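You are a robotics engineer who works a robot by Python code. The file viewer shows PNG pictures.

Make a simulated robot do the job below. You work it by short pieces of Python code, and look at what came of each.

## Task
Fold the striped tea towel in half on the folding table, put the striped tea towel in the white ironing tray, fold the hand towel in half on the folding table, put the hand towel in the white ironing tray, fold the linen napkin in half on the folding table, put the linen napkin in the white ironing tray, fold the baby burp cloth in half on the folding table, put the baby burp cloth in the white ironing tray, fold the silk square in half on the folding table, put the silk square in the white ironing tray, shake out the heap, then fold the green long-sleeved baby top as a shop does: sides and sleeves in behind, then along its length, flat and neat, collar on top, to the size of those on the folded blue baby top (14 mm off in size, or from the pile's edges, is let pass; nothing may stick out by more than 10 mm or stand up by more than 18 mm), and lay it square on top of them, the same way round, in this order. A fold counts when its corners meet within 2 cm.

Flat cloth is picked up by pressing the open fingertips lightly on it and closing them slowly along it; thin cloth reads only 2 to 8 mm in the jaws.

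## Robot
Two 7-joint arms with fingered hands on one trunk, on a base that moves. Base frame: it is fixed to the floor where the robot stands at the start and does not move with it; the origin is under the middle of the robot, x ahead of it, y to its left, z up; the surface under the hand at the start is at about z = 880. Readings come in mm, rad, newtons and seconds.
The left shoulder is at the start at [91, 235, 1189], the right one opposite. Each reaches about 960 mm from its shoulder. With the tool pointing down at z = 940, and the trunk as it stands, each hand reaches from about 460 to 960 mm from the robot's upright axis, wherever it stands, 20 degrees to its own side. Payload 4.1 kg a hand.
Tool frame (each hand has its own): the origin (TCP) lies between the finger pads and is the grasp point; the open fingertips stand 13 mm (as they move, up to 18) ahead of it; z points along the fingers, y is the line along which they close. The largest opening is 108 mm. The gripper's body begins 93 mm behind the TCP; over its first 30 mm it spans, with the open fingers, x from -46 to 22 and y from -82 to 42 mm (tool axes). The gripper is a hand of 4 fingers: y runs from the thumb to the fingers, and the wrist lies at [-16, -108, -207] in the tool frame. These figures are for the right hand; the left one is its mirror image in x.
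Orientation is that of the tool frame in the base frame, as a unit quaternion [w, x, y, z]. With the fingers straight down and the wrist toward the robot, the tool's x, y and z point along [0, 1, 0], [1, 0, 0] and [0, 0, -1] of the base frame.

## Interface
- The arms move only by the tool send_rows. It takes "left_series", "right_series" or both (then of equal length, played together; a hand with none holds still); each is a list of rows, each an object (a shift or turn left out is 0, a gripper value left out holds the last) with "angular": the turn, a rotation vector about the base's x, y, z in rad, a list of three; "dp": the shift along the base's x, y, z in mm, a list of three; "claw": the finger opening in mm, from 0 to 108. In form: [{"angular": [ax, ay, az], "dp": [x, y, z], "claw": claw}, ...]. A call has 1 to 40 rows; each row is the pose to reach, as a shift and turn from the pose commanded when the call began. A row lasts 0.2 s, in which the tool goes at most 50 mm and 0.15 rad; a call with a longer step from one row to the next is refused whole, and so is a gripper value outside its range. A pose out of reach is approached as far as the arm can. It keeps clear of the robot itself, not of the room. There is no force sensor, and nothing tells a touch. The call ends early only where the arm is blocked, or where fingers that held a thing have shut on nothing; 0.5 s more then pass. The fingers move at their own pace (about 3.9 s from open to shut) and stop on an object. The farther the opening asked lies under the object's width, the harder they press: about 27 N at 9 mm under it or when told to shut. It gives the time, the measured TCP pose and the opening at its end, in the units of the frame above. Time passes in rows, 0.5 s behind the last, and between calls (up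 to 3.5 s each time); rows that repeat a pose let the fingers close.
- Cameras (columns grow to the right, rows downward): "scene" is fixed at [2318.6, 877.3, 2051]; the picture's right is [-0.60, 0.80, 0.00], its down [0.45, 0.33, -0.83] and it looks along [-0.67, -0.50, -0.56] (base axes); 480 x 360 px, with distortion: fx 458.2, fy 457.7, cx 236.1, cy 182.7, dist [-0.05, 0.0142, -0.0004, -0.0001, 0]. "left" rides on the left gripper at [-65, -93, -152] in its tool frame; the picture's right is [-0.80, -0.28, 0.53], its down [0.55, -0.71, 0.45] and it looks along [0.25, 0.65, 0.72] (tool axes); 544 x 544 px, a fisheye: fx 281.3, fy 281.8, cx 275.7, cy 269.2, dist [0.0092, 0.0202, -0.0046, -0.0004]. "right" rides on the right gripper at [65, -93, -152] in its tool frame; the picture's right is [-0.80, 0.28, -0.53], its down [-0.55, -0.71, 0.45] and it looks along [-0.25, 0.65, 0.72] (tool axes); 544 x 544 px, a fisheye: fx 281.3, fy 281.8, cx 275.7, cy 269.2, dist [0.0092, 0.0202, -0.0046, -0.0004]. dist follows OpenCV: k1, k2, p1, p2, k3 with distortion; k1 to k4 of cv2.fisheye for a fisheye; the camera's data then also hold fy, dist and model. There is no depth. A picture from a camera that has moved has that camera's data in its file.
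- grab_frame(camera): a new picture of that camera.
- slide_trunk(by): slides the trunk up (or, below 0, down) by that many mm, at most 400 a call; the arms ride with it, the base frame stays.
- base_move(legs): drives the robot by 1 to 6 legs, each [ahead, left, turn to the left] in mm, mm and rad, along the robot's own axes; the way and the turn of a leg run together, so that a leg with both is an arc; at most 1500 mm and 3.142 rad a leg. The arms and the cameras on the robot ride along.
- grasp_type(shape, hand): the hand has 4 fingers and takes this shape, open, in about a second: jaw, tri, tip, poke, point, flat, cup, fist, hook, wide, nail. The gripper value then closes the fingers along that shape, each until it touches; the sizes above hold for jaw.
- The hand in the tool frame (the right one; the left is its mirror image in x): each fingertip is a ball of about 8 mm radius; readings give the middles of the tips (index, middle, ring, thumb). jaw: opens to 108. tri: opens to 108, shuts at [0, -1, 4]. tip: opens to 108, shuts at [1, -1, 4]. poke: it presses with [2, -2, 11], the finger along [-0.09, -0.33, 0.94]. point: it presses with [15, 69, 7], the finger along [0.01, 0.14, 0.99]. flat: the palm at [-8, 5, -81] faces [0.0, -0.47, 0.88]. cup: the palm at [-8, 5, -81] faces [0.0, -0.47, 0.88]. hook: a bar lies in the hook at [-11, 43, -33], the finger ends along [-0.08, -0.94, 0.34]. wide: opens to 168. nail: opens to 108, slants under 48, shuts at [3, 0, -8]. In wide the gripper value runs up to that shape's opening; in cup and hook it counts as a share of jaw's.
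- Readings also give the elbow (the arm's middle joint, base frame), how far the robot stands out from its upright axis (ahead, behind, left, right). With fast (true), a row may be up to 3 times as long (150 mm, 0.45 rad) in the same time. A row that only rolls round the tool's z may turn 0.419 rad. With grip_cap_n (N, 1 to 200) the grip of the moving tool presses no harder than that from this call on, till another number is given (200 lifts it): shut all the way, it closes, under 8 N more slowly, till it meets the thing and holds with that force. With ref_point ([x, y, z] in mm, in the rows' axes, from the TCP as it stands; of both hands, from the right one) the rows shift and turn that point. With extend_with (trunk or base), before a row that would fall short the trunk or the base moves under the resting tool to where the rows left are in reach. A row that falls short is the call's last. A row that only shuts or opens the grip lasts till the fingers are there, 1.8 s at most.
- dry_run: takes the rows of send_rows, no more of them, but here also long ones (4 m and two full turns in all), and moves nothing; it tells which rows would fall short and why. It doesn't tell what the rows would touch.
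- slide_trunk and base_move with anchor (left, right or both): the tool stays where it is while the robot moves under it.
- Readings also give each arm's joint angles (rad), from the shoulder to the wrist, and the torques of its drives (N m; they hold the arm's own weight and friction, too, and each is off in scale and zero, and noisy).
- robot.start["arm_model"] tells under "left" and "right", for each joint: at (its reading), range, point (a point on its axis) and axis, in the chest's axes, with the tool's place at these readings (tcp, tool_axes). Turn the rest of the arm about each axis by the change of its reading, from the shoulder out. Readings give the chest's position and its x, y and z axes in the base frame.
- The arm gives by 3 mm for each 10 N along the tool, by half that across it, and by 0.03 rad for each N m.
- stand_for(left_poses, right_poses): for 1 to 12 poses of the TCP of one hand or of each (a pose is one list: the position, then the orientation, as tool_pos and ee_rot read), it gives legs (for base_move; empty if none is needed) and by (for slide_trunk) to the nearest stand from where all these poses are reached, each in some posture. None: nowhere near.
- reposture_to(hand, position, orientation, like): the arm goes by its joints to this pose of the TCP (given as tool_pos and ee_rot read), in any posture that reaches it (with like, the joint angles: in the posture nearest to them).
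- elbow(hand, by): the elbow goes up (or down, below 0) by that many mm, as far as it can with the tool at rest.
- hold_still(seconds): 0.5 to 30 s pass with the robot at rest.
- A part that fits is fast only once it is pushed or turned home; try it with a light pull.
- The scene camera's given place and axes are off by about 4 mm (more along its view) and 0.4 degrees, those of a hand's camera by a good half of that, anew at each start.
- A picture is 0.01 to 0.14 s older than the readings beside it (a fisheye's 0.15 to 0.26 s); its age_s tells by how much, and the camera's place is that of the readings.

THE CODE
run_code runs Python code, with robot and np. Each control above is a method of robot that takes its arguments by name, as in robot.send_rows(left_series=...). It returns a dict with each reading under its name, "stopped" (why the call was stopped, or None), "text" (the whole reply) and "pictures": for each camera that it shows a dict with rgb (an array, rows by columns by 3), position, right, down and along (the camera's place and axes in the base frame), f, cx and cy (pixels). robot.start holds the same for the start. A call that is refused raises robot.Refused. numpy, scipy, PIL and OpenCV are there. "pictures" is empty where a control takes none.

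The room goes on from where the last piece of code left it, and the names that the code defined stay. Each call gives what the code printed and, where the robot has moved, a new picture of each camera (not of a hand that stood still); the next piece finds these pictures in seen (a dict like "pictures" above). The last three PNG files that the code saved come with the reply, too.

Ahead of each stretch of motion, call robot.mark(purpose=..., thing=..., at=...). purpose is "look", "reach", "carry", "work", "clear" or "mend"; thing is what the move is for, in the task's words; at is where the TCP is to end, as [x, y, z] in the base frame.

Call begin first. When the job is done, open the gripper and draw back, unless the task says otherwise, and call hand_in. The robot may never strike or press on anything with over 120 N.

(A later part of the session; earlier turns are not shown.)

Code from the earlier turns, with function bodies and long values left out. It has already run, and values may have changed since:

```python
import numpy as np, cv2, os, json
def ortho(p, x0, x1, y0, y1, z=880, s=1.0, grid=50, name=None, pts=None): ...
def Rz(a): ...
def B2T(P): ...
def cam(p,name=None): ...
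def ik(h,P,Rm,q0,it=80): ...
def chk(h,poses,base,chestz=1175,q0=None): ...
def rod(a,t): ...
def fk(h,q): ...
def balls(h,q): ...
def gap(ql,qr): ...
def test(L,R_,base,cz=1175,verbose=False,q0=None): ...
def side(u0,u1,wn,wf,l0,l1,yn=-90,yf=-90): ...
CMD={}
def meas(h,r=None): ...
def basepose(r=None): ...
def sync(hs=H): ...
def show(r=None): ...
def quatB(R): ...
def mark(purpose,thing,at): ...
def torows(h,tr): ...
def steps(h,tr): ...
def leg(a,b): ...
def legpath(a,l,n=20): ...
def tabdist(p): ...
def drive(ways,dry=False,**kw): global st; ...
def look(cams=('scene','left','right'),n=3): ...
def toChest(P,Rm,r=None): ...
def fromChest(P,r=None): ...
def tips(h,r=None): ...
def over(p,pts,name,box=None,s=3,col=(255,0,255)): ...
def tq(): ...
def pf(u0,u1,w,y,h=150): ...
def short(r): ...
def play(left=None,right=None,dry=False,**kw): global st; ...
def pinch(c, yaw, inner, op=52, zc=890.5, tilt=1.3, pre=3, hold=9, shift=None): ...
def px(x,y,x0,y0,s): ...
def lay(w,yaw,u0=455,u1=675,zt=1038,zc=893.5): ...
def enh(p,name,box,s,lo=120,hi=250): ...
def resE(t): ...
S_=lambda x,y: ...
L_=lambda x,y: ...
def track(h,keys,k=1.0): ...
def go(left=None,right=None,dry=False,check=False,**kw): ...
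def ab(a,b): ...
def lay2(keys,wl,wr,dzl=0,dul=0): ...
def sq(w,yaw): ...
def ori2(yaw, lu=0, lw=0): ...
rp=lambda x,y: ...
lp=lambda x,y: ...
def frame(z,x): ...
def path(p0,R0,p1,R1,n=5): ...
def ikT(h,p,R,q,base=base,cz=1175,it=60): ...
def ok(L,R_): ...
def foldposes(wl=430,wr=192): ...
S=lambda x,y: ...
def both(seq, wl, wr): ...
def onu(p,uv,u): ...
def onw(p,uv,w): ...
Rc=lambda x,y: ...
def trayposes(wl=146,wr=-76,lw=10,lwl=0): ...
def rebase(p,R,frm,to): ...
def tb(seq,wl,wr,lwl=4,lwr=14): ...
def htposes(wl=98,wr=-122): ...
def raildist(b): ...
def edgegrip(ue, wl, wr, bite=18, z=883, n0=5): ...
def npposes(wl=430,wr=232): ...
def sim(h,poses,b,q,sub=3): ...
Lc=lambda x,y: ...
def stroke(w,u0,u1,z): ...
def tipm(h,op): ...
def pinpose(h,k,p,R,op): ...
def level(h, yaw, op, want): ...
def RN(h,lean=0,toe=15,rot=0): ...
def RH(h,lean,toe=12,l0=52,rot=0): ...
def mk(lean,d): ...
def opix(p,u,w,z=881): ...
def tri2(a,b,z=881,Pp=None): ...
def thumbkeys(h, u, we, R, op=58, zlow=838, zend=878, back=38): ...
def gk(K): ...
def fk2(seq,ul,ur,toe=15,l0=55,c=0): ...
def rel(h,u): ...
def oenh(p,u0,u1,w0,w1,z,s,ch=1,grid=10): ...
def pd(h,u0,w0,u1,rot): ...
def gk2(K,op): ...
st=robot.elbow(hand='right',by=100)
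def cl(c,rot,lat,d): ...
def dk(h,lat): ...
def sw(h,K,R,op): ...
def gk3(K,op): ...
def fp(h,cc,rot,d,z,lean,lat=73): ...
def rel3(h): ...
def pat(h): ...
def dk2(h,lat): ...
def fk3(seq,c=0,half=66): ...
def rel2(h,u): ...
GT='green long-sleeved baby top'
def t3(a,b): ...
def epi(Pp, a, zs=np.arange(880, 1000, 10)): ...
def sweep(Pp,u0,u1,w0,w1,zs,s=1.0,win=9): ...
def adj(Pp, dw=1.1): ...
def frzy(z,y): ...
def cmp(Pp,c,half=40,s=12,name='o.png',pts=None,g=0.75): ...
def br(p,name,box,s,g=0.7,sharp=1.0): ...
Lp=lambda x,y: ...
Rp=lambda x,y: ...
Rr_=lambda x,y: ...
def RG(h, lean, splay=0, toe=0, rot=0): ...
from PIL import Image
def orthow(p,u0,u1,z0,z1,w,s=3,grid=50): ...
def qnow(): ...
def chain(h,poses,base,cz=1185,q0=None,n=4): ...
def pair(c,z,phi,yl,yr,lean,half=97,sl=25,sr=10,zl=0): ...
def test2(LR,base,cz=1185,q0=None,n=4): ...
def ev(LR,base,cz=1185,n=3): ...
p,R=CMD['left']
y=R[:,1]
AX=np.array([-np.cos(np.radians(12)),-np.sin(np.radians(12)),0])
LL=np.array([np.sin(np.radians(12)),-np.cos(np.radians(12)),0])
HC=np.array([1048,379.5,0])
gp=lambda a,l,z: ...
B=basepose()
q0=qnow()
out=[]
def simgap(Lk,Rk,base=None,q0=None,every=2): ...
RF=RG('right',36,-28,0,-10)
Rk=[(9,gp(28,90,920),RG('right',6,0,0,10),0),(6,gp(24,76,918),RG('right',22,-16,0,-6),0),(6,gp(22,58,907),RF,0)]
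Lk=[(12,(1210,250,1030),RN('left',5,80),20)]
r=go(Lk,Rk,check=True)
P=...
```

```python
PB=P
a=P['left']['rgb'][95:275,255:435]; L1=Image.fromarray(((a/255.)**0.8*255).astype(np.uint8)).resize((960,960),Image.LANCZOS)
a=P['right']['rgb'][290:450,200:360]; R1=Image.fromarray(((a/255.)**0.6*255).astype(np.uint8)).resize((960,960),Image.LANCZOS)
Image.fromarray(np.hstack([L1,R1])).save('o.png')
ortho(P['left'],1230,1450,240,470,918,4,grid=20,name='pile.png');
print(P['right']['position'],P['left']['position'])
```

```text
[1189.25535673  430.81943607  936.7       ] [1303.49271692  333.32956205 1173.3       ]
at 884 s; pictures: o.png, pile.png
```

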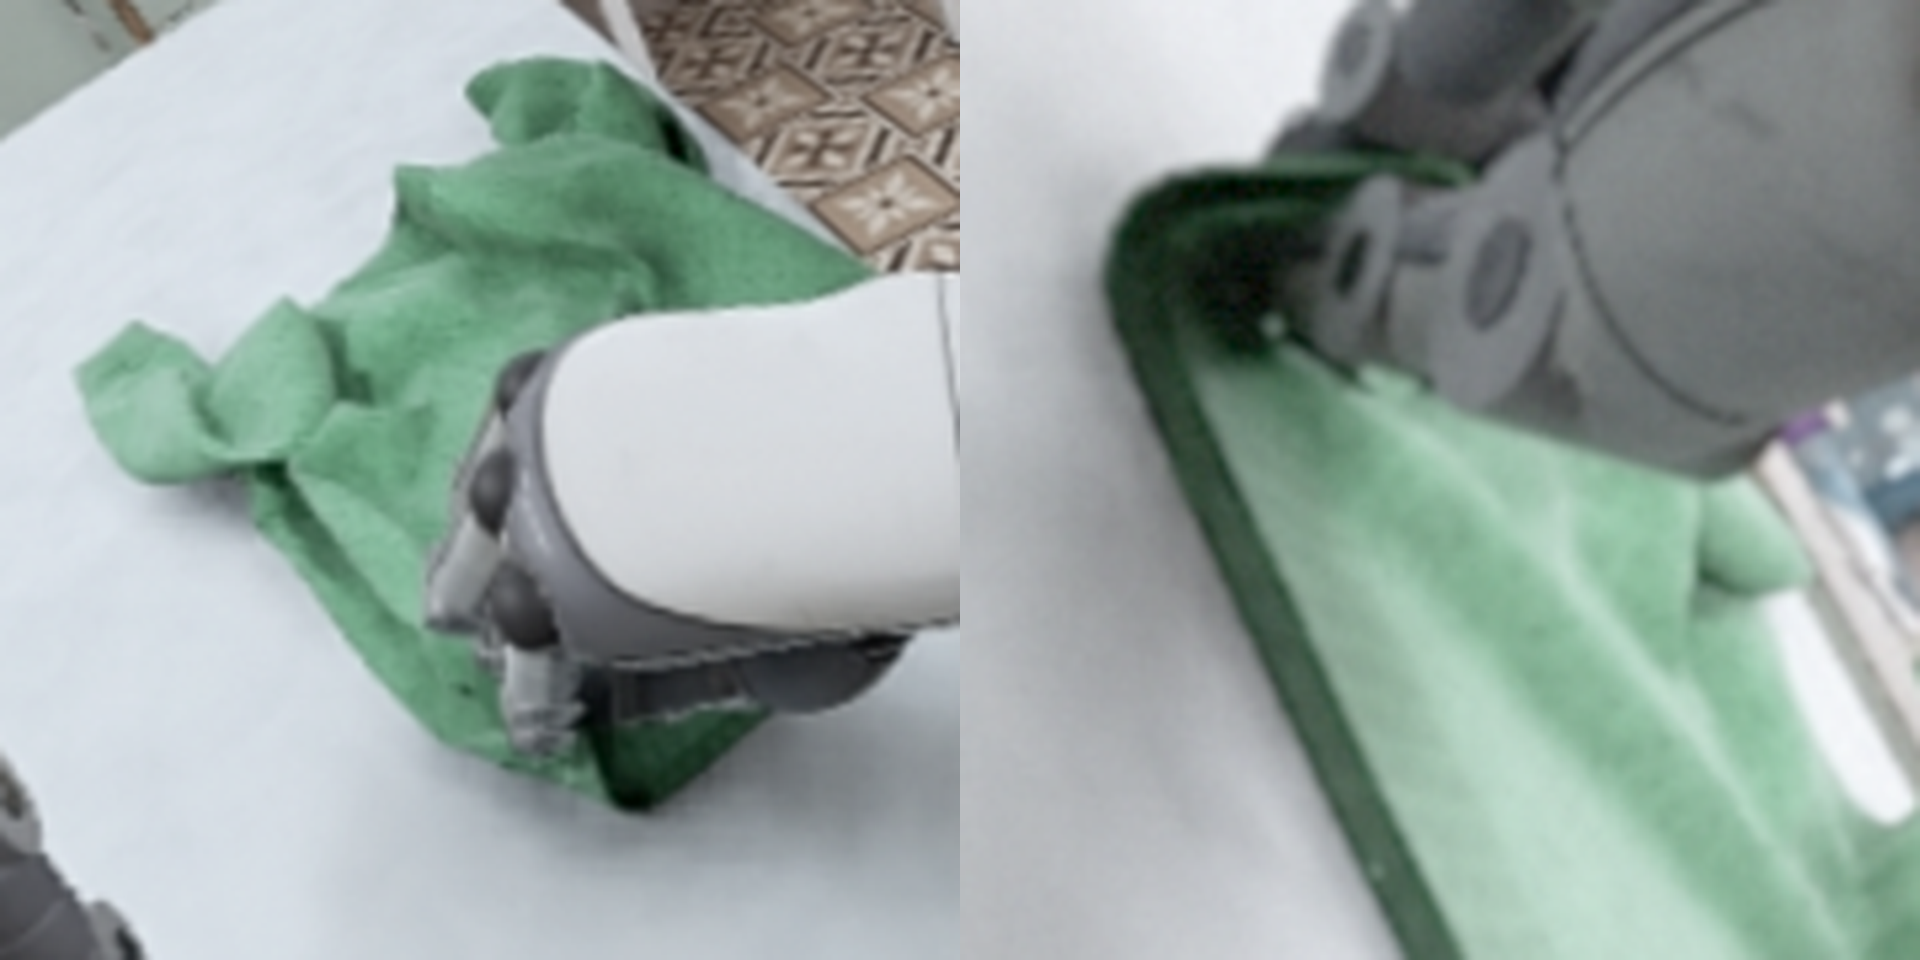

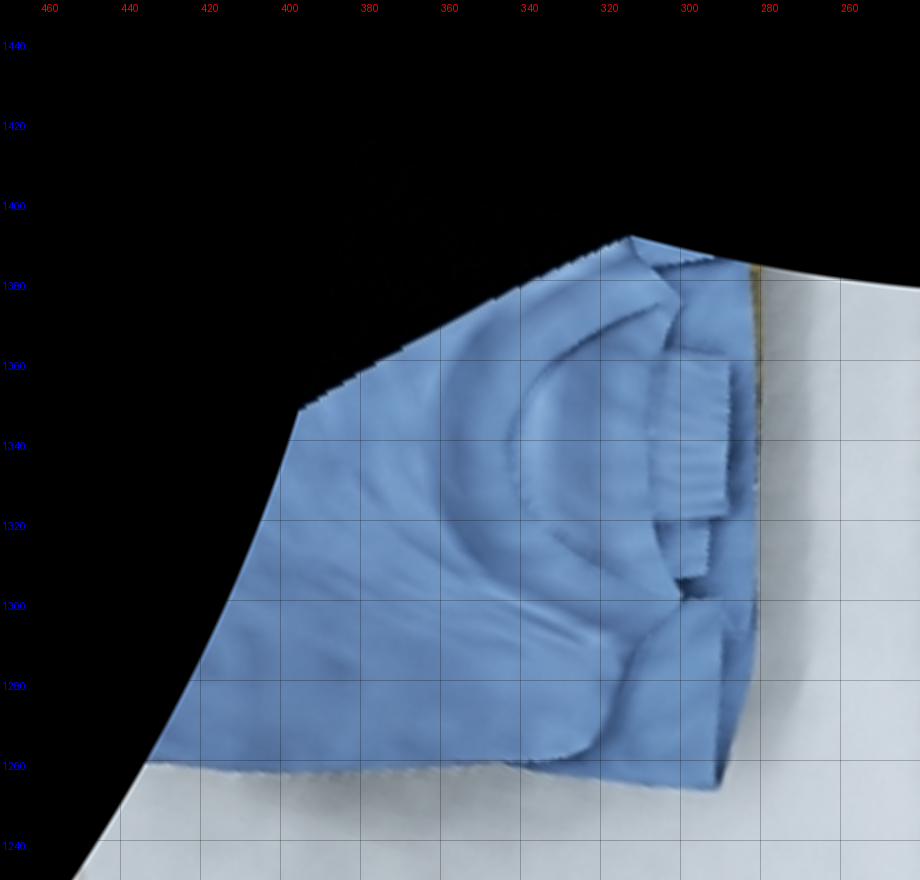

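```python
print(tips('right'))
R1=RG('right',20,-12,0,0); R2=RG('right',4,0,0,8)
f1=gp(22,60,908); f2=gp(26,56,896)
Rk=[(3,gp(14,58,907),RF,0),(6,pinpose('right',1,f1,R1,24),R1,24),(6,pinpose('right',1,f2,R2,46),R2,46),(4,None,None,46)]
print(simgap(None,Rk))
r=go(None,Rk,check=True)
if r:
    P=look(); print(tips('right'))
    Image.fromarray(np.hstack([ortho(P[k],780,1120,200,520,886,3) for k in('left','right')])).save('o.png')
```

```text
[[1043.6767862   310.5137538   903.30019344]
 [1027.65785217  322.02902044  909.23503856]
 [1016.40522391  330.62302478  918.42696147]
 [1038.38301809  322.70368604  899.88968451]]
('err', 0, 'mg', np.float64(0.15), 'min gap', 115, 'lowest elbow', 1153)
t 887.5 stopped None base [896.6 983.6 -89.7] chest z 1185.9
  left [1210.   251.  1030.6] off cmd [-0.   1.   0.6] rot 0.007 open 22.2 q [ 1.55  1.08 -1.48  1.13  2.48 -1.2  -1.19]
  right [1040.3  352.3  898.4] off cmd [0.5 0.7 0.6] rot 0.005 open 46.2 q [ 1.36  0.32 -1.47  1.73  0.61 -1.43  1.67]
[[1052.64076724  323.55614747  896.41948278]
 [1034.95494071  320.78854426  896.52862627]
 [1016.92921123  317.57108517  900.9762137 ]
 [1033.44024514  382.60473673  892.80921155]]
at 888 s; pictures: scene, right, o.png
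```

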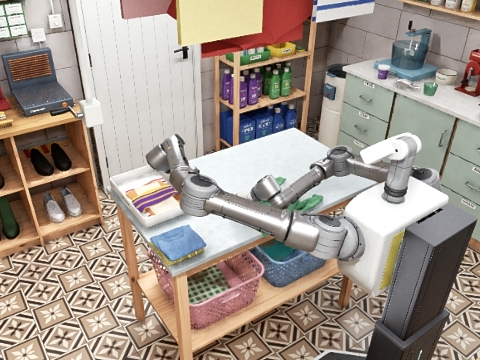

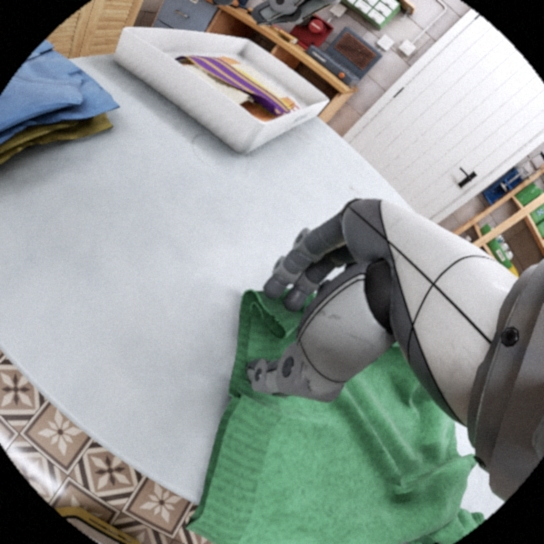

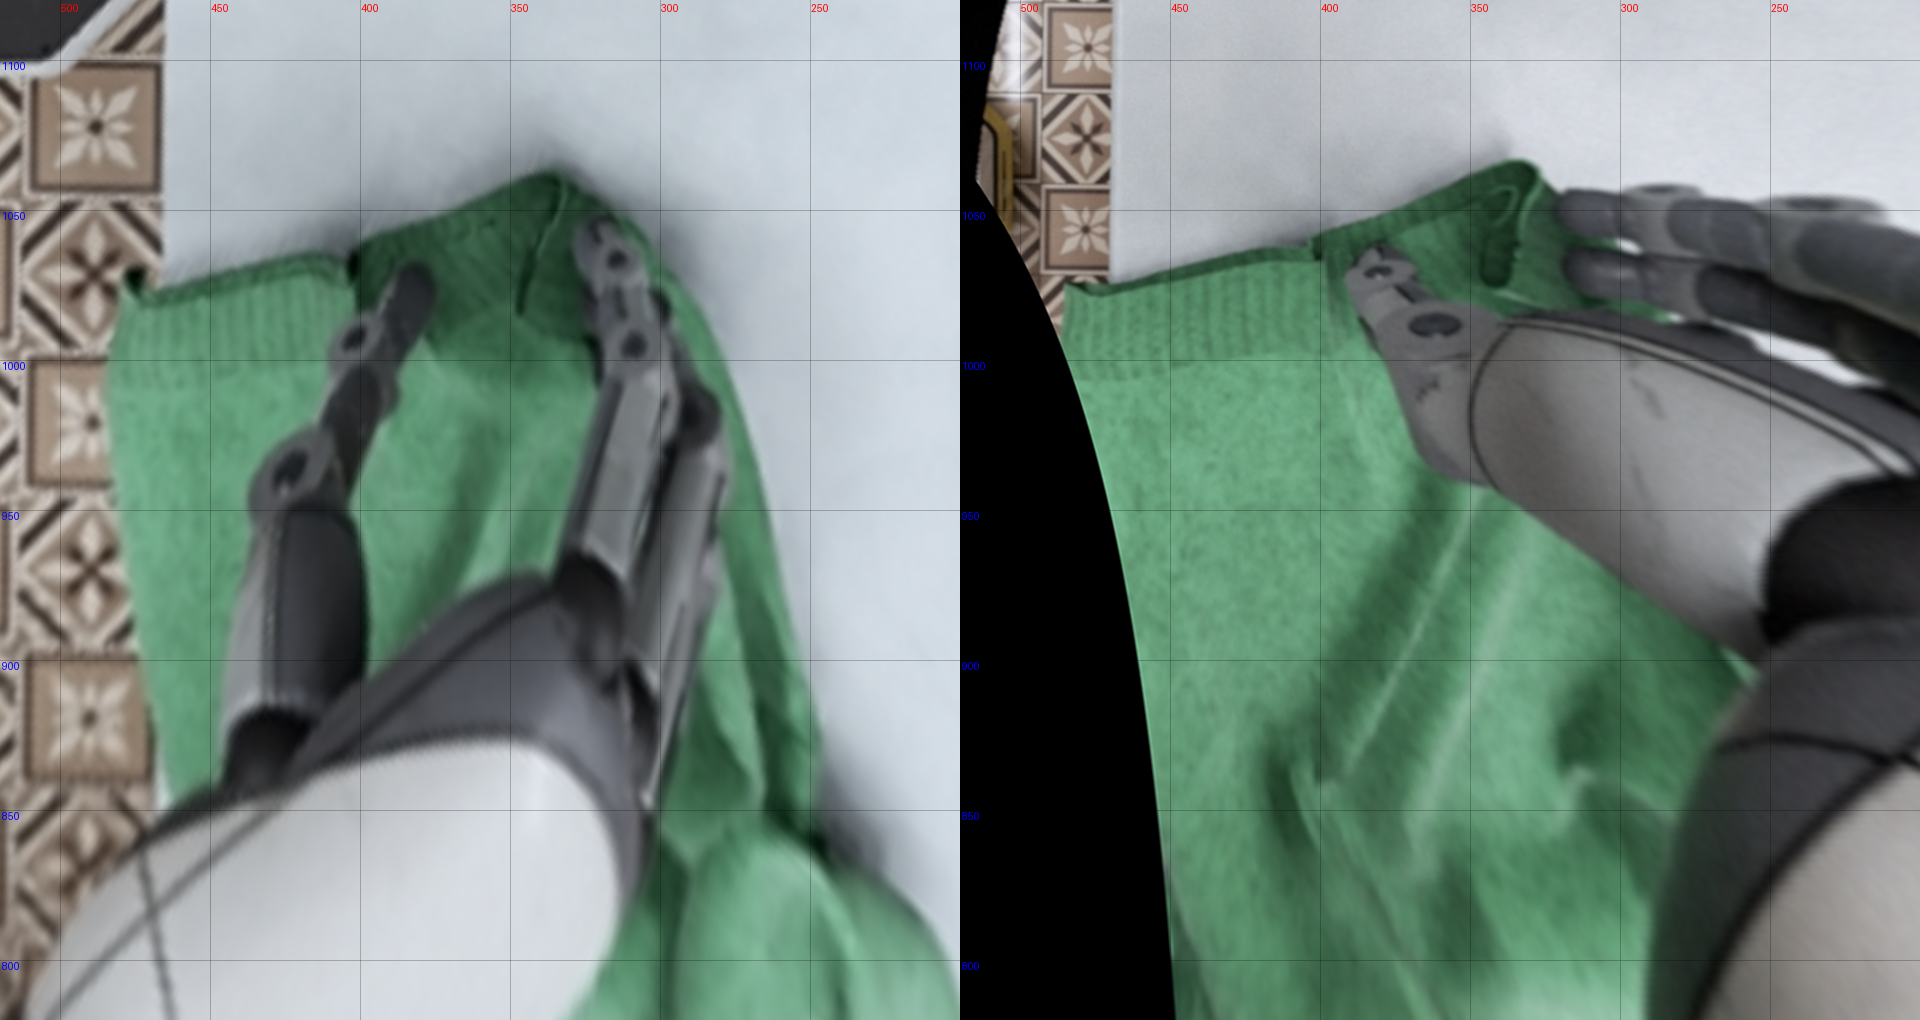

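```python
p,R=CMD['right']
mark('clear',GT,(760,330,1040))
Rk=[(3,p+[0,0,22],None,46),(4,p+[-40,10,80],RG('right',6,0,0,5),50),(9,(760,330,1040),RN('right',8,10),54)]
Lk=[(6,None,None,22),(10,(1000,400,1060),RN('left',5,30),50)]
print(simgap(Lk,Rk))
r=go(Lk,Rk,check=True)
if r:
    P=look()
    Image.fromarray(np.hstack([ortho(P[k],620,1100,150,520,886,2.5) for k in('left','right')])).save('o.png')
```

```text
('err', 0, 'mg', np.float64(0.19), 'min gap', 138, 'lowest elbow', 1123)
t 892.1 stopped None base [896.6 983.6 -89.7] chest z 1185.8
  left [ 999.4  401.6 1060.6] off cmd [-0.6  1.6  0.6] rot 0.005 open 50.2 q [ 1.94  1.18 -1.95  2.33  0.85 -0.72  1.44]
  right [ 759.6  330.7 1040.7] off cmd [-0.4  0.7  0.7] rot 0.008 open 53.8 q [ 1.3   1.08 -1.23  2.2   0.79 -1.28  1.35]
at 892 s; pictures: scene, right, left, o.png
```

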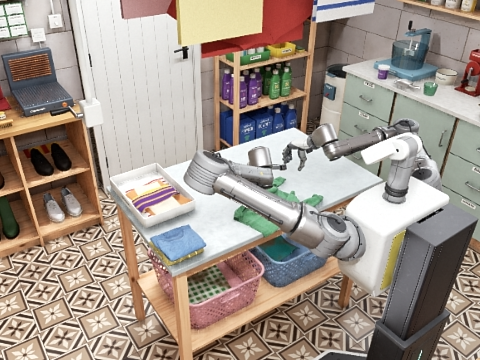

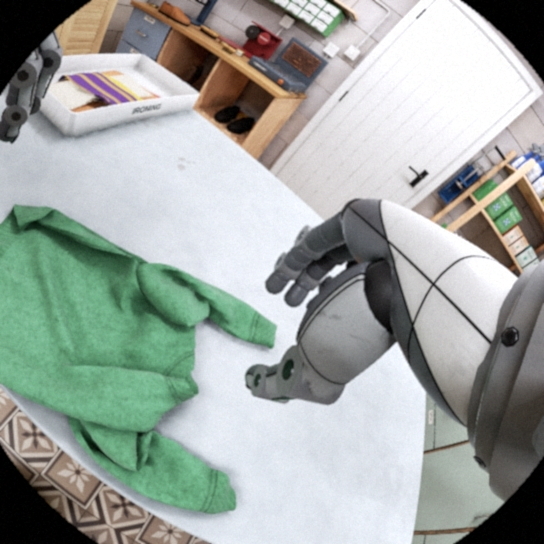

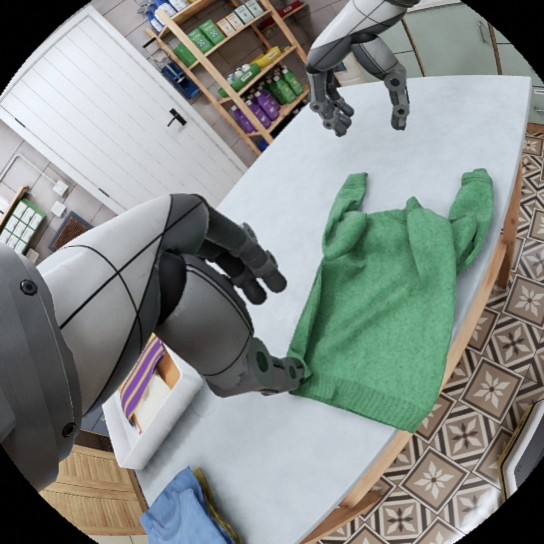

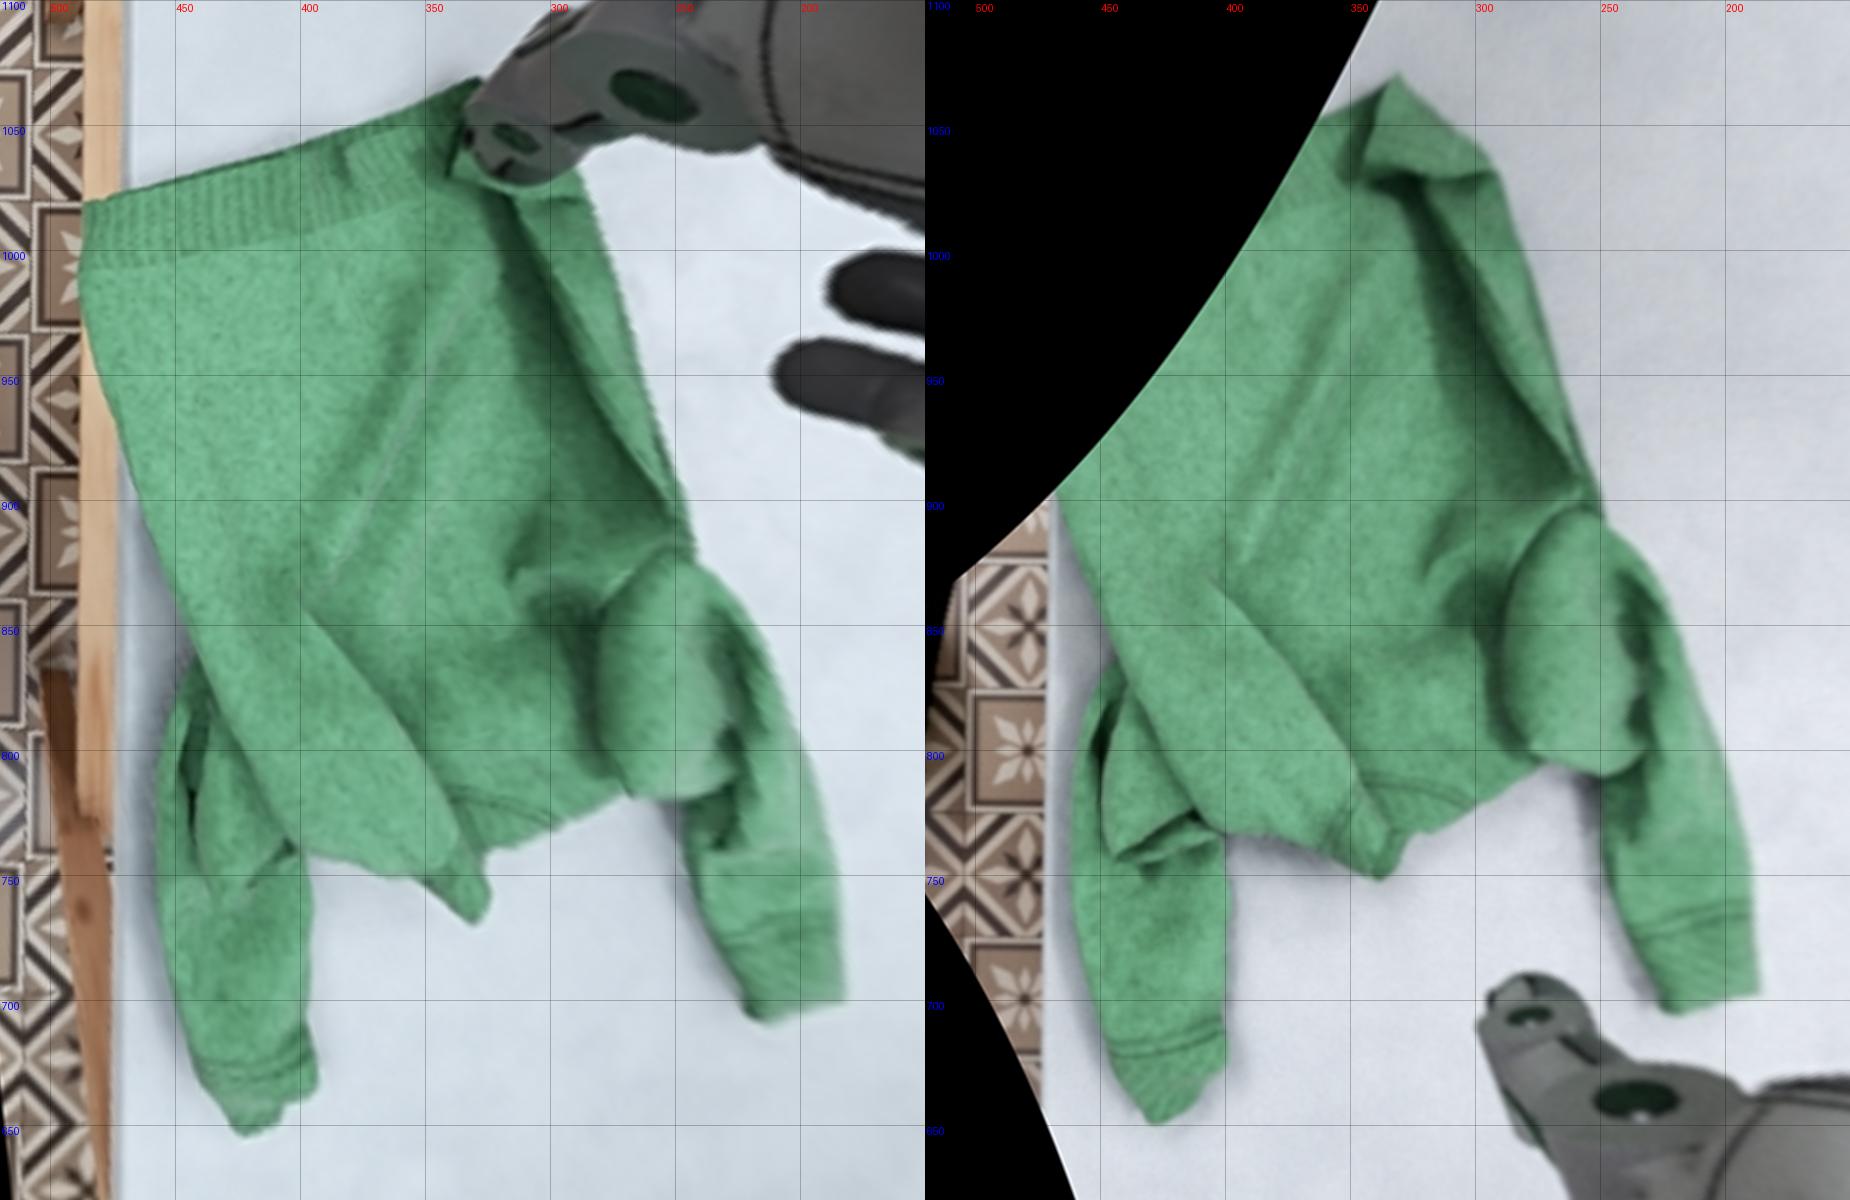

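```python
RP=RN('left',2,-5); RA=RN('left',55,-8)
K=thumbkeys('left',984,471,RA,op=58)
mark('reach',GT,K[3][0])
Lk=[(8,(984,444,915),RP,14),(3,(984,444,894),None,14),(1,None,None,14),(4,(982,457,894),None,14),(1,None,None,14),(2,(982,459,915),None,20),
    (5,K[0][0]+[0,8,40],RN('left',30,-8),48),(4,K[0][0],RA,58)]
print(simgap(Lk,None))
r=go(Lk,None,check=True)
if r:
    P=look()
    Image.fromarray(np.hstack([ortho(P[k],800,1100,250,550,884,3) for k in('left','right')])).save('o.png')
```

```text
('err', 245, 'mg', np.float64(0.02), 'min gap', 114, 'lowest elbow', 1117)
NOT SENT: left hand would fall short: row 23, 24, 25, 26, 27, 28 (row 23: joint 4, 6 at its end (1 is at the shoulder); short by 6.0 mm and 0.052 rad; another posture of the arm reaches the last pose; with extend_with the robot looks for a place from which the rows are in reach)
left fingertips at the last pose, as now bent (base frame): [[1079.0, 144.0, 894.0], [1097.0, 140.0, 895.0], [1115.0, 139.0, 897.0], [1097.0, 179.0, 842.0]]
at 892 s; pictures: scene
```

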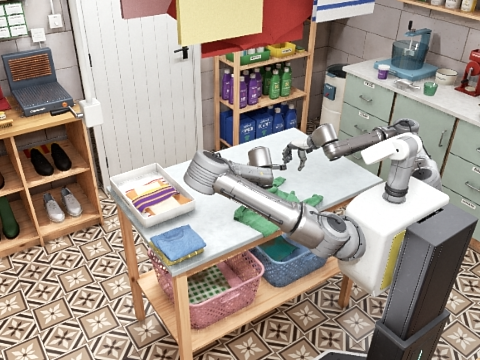

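```python
def mkA(toe,lean=55,back=38):
    RA=RN('left',lean,toe); K=thumbkeys('left',984,471,RA,op=58,back=back)
    Lk=[(8,(984,444,915),RN('left',2,toe),14),(3,(984,444,894),None,14),(1,None,None,14),(4,(982,457,894),None,14),(1,None,None,14),(2,(982,459,915),None,20),
    (5,K[0][0]+[0,8,40],RN('left',30,toe),48),(4,K[0][0],RA,58)]
    return Lk,K,RA
for toe,lean,back in[(0,55,30),(5,55,30),(10,55,30),(15,55,38),(0,48,25),(5,48,25)]:
    Lk,K,RA=mkA(toe,lean,back); print(toe,lean,back,ok(Lk+gk2(K,58),None)[:110], simgap(Lk,None,base=(850,997,-90)))
```

```text
0 55 30 OK ('err', 0, 'mg', np.float64(0.03), 'min gap', 120, 'lowest elbow', 874)
5 55 30 OK ('err', 0, 'mg', np.float64(0.03), 'min gap', 125, 'lowest elbow', 904)
10 55 30 OK ('err', 7, 'mg', np.float64(0.02), 'min gap', 130, 'lowest elbow', 945)
15 55 38 OK ('err', 12, 'mg', np.float64(0.02), 'min gap', 134, 'lowest elbow', 966)
0 48 25 OK ('err', 0, 'mg', np.float64(0.04), 'min gap', 120, 'lowest elbow', 901)
5 48 25 OK ('err', 0, 'mg', np.float64(0.04), 'min gap', 125, 'lowest elbow', 930)
at 892 s; pictures: scene
```

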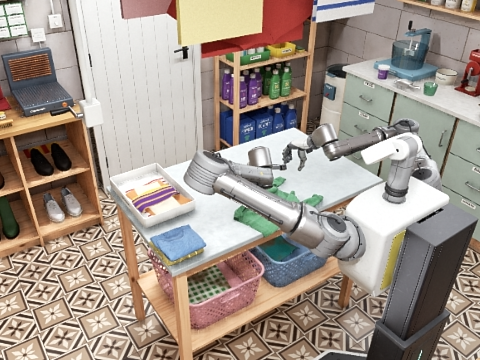

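```python
Lk,K,RA=mkA(5,52,30)
r=go(Lk,None,check=True)
if r:
    print(st['left_elbow'], B2T(st['left_elbow']))
    P=look()
    Image.fromarray(np.hstack([ortho(P[k],800,1100,250,550,884,3) for k in('left','right')])).save('o.png')
```

```text
t 898.3 stopped None base [896.6 983.6 -89.7] chest z 1186.3
  left [978.2 492.8 868.8] off cmd [-0.7  1.7  0.2] rot 0.002 open 55.2 q [ 0.9   0.68 -1.96  2.15 -0.86 -1.87  1.98]
  right [ 759.3  330.7 1040.6] off cmd [-0.7  0.7  0.6] rot 0.007 open 53.8 q [ 1.3   1.08 -1.23  2.19  0.79 -1.28  1.35]
[1447.0, 169.0, 1002.0] [1318.59984215  619.40653555 1002.        ]
at 898 s; pictures: scene, left, o.png
```

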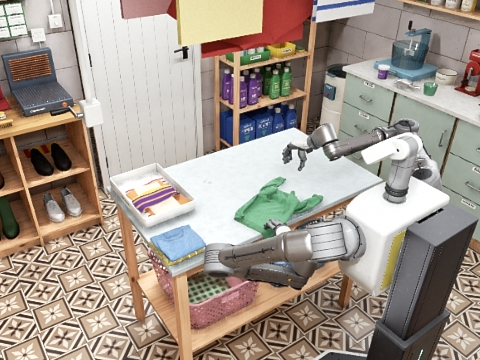

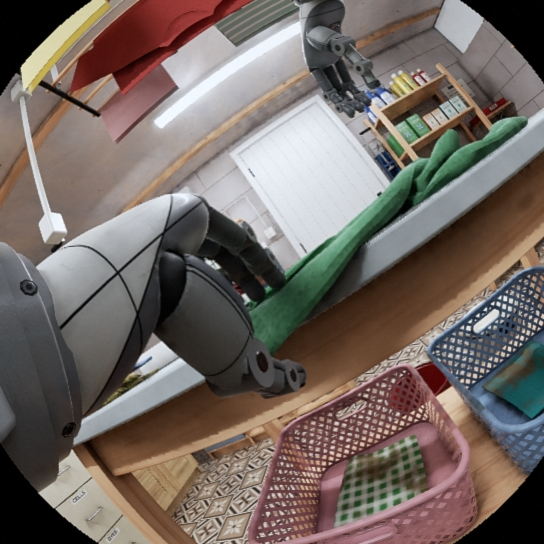

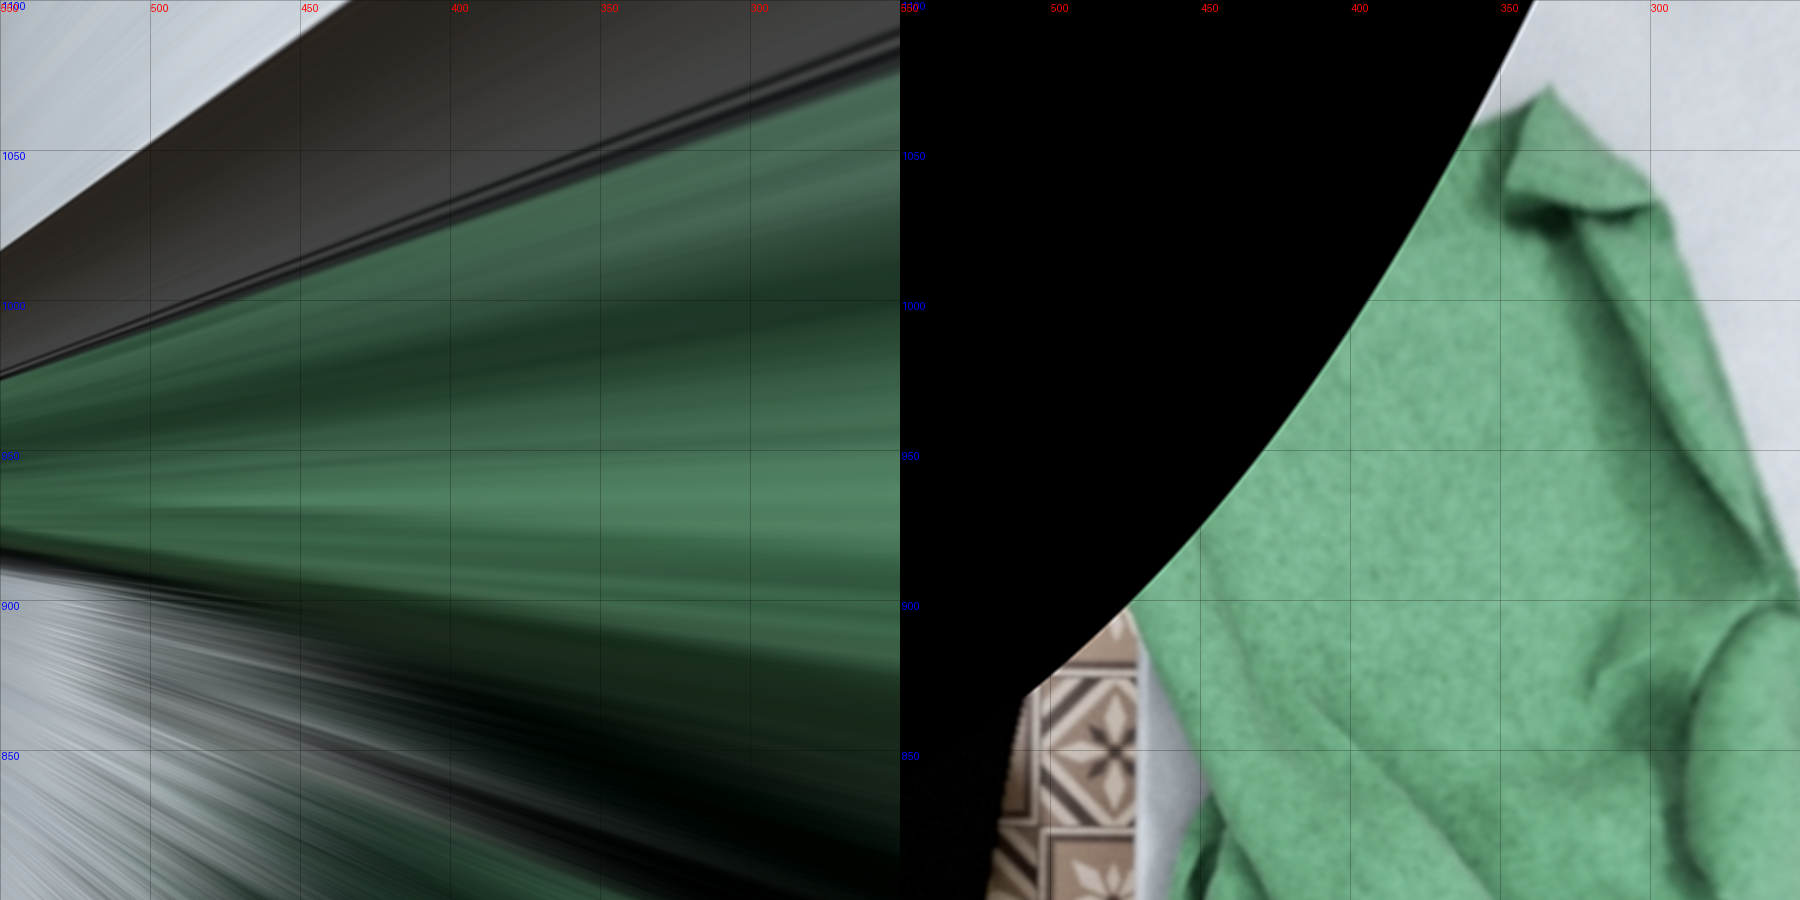

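```python
Lk=gk2(K,58); Rk=[(12,(790,390,985),RN('right',8,55),20)]
print(simgap(Lk,Rk))
r=go(Lk,Rk,check=True,grip_cap_n=12)
if r:
    P=look(); print(tips('left'))
    a=P['left']['rgb'][230:390,200:360]; L1=np.array(Image.fromarray(((a/255.)**0.6*255).astype(np.uint8)).resize((900,900),Image.LANCZOS))
    Image.fromarray(np.hstack([L1,ortho(P['right'],800,1100,250,550,884,3)])).save('o.png')
```

```text
('err', 0, 'mg', np.float64(0.29), 'min gap', 187, 'lowest elbow', 894)
t 903.2 stopped None base [896.6 983.6 -89.7] chest z 1186.2
  left [983.9 479.4 888. ] off cmd [-0.8  1.1  1.1] rot 0.003 open 3.3 q [ 0.81  0.74 -1.79  2.18 -0.89 -1.74  1.87]
  right [789.9 391.1 985. ] off cmd [-0.1  1.1  0. ] rot 0.001 open 20.1 q [ 1.26  1.19 -1.33  2.22  1.11 -0.68  0.55]
[[ 975.05209665  472.88197398  891.12673839]
 [ 992.81023208  472.80509419  890.69928597]
 [1010.8255516   474.57267319  889.18471441]
 [ 983.42706379  482.95681425  880.22318305]]
at 903 s; pictures: scene, right, left, o.png
```

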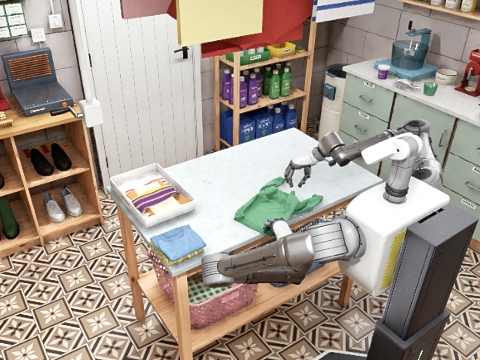

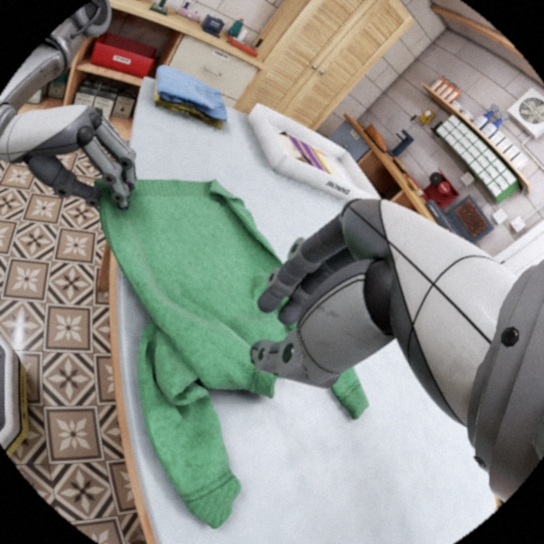

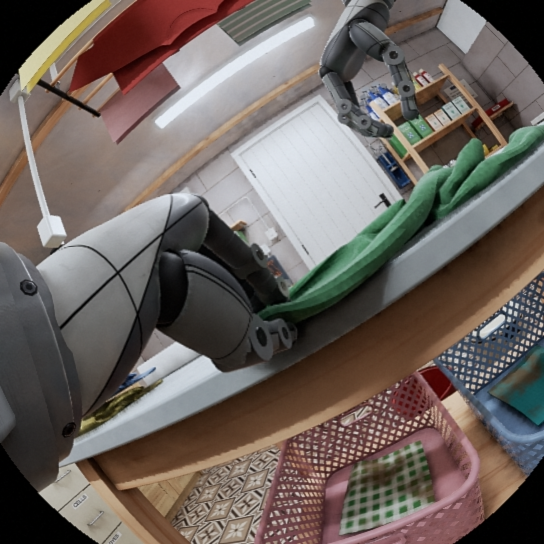

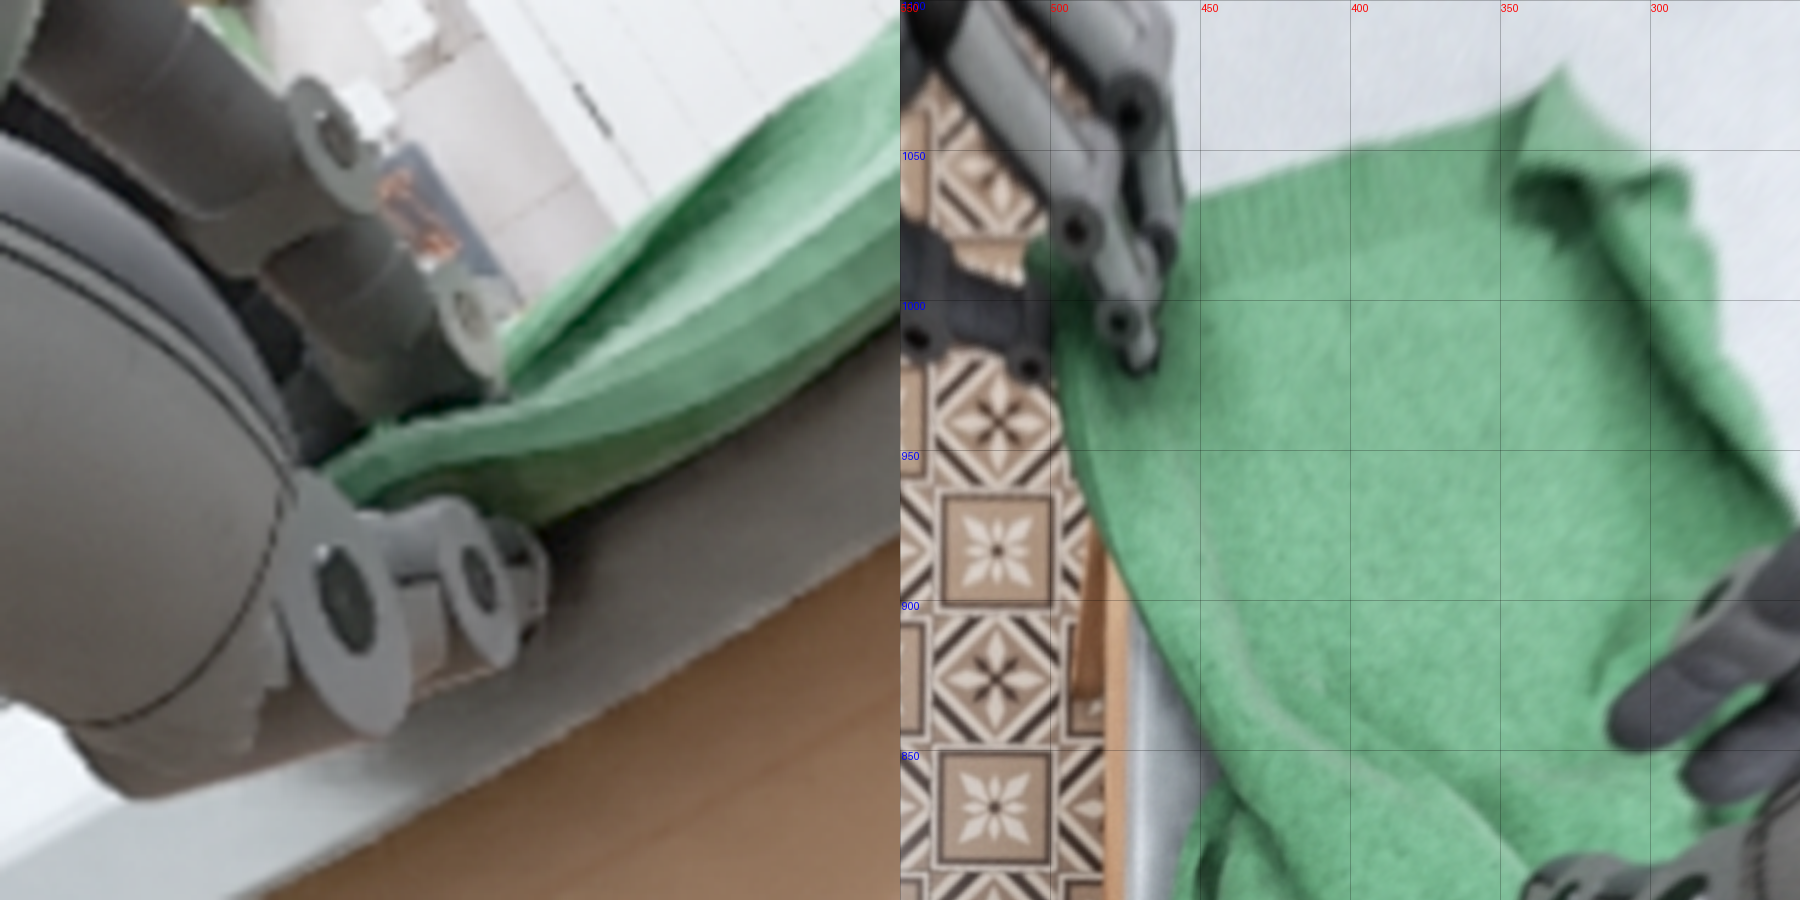

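```python
def setg(deg):
    global AX,LL
    a=np.radians(deg); AX=np.array([-np.cos(a),-np.sin(a),0]); LL=np.array([np.sin(a),-np.cos(a),0])
setg(17)
E=np.array([978,500,0.]); sp=lambda s,z,y=0: E+s*LL+y*AX+[0,0,z]
def RA_(lean,spl,rot): return RG('left',lean,spl,0,rot)
mark('work',GT,sp(54,903))
Rf=RA_(-15,4,12)
Lk=[(5,sp(28,901),RA_(30,2,0),0),(5,sp(42,908),RA_(5,3,8),0),(4,sp(54,904),Rf,0)]
print(simgap(Lk,None))
r=go(Lk,None,check=True)
if r:
    P=look(); print(tips('left'))
    Image.fromarray(np.hstack([ortho(P[k],800,1100,250,550,886,3) for k in('left','right')])).save('o.png')
```

```text
('err', 47, 'mg', np.float64(0.02), 'min gap', 119, 'lowest elbow', 828)
t 907.5 stopped None base [896.6 983.6 -89.7] chest z 1186.5
  left [993.  449.6 905. ] off cmd [-0.7  1.3  1. ] rot 0.003 open 0.0 q [ 0.94  0.75 -1.03  2.27  0.84 -1.79  1.73]
  right [790.  390.8 985.2] off cmd [0.  0.8 0.2] rot 0.001 open 20.1 q [ 1.26  1.19 -1.33  2.22  1.11 -0.68  0.55]
[[ 984.49545246  444.3131596   900.31402751]
 [1002.92699623  448.35201684  899.19339101]
 [1019.92391234  454.41495637  903.51838893]
 [ 989.89800701  457.8415774   903.46113987]]
at 908 s; pictures: scene, left, o.png
```

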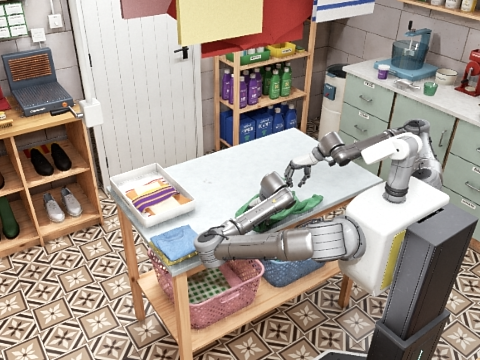

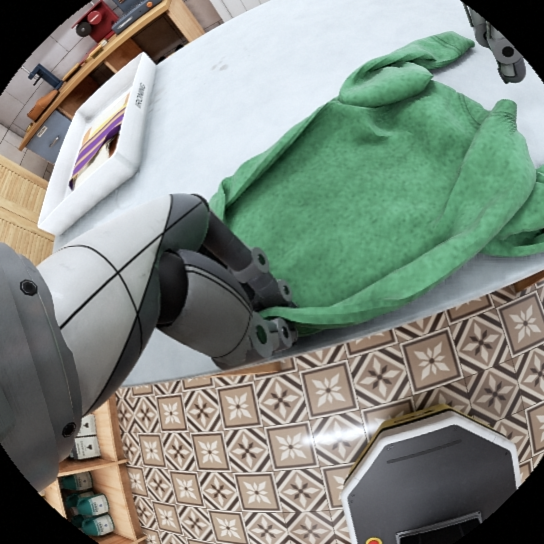

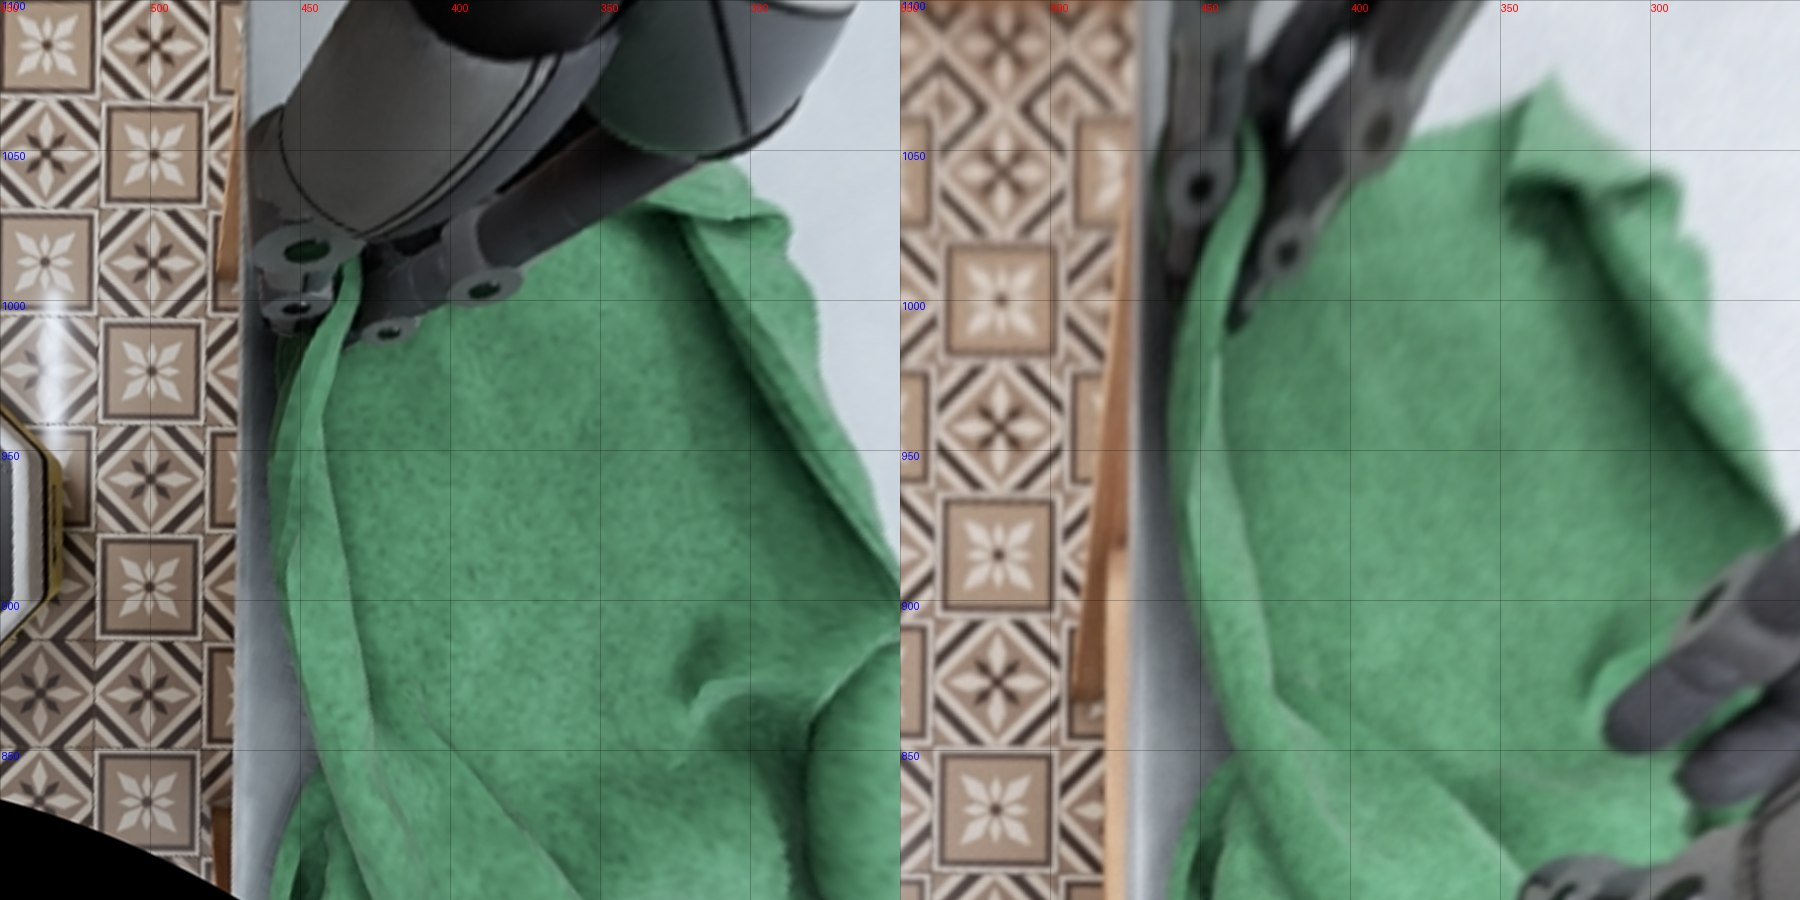

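```python
print(B2T(st['left_elbow']),B2T(st['right_elbow']))
def armballs(h):
    b=balls(h,np.array(st[h+'_joint angles'])); bp=basepose(); Rb=Rz(np.radians(bp[2]))
    return np.c_[(b[:,:3]+[5,0,0])@Rb.T+[bp[0],bp[1],st['chest position'][2]],b[:,3]]
print(np.round(armballs('left')))
```

```text
[1332.21881018  600.76454773 1049.        ] [ 377.48579322  636.67925671 1213.        ]
[[1330.  600. 1050.   50.]
 [1277.  585. 1064.   50.]
 [1223.  570. 1078.   50.]
 [1170.  555. 1092.   50.]
 [1117.  540. 1107.   50.]
 [1064.  525. 1121.   50.]
 [1010.  510. 1135.   50.]
 [1012.  475. 1077.   45.]
 [1014.  442. 1023.   45.]
 [1014.  414.  969.   30.]
 [1007.  431.  922.   28.]
 [ 990.  474.  966.   22.]
 [ 928.  490. 1083.   30.]]
at 908 s; pictures: none, as the robot has not moved
```

```python
R1=RA_(-4,0,14); R2=RA_(0,0,16)
Lk=[(8,pinpose('left',3,sp(45,903.5),R1,44),R1,44),(1,None,None,46),(3,pinpose('left',3,sp(54,904,-2),R2,46),R2,46),(3,pinpose('left',3,sp(61,896,-3),R2,46),R2,46),(3,None,None,46)]
r=go(Lk,None,check=True)
if r:
    P=look(); print(tips('left'))
    Image.fromarray(np.hstack([ortho(P[k],800,1100,250,550,886,3) for k in('left','right')])).save('o.png')
```

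```text
t 911.9 stopped None base [896.6 983.6 -89.7] chest z 1184.7
  left [1005.1  412.9  899.1] off cmd [0.2 0.9 0.5] rot 0.004 open 44.6 q [ 0.98  0.73 -1.2   2.24  0.53 -1.84  1.78]
  right [789.9 390.7 985.2] off cmd [-0.1  0.7  0.2] rot 0.001 open 20.1 q [ 1.26  1.2  -1.32  2.22  1.11 -0.68  0.55]
[[1005.44827182  380.90507176  895.22242426]
 [1023.08217648  386.88957065  894.92046441]
 [1040.28551183  391.10685675  899.52478311]
 [ 999.61431139  442.68861286  895.67954038]]
at 912 s; pictures: scene, left, o.png
```

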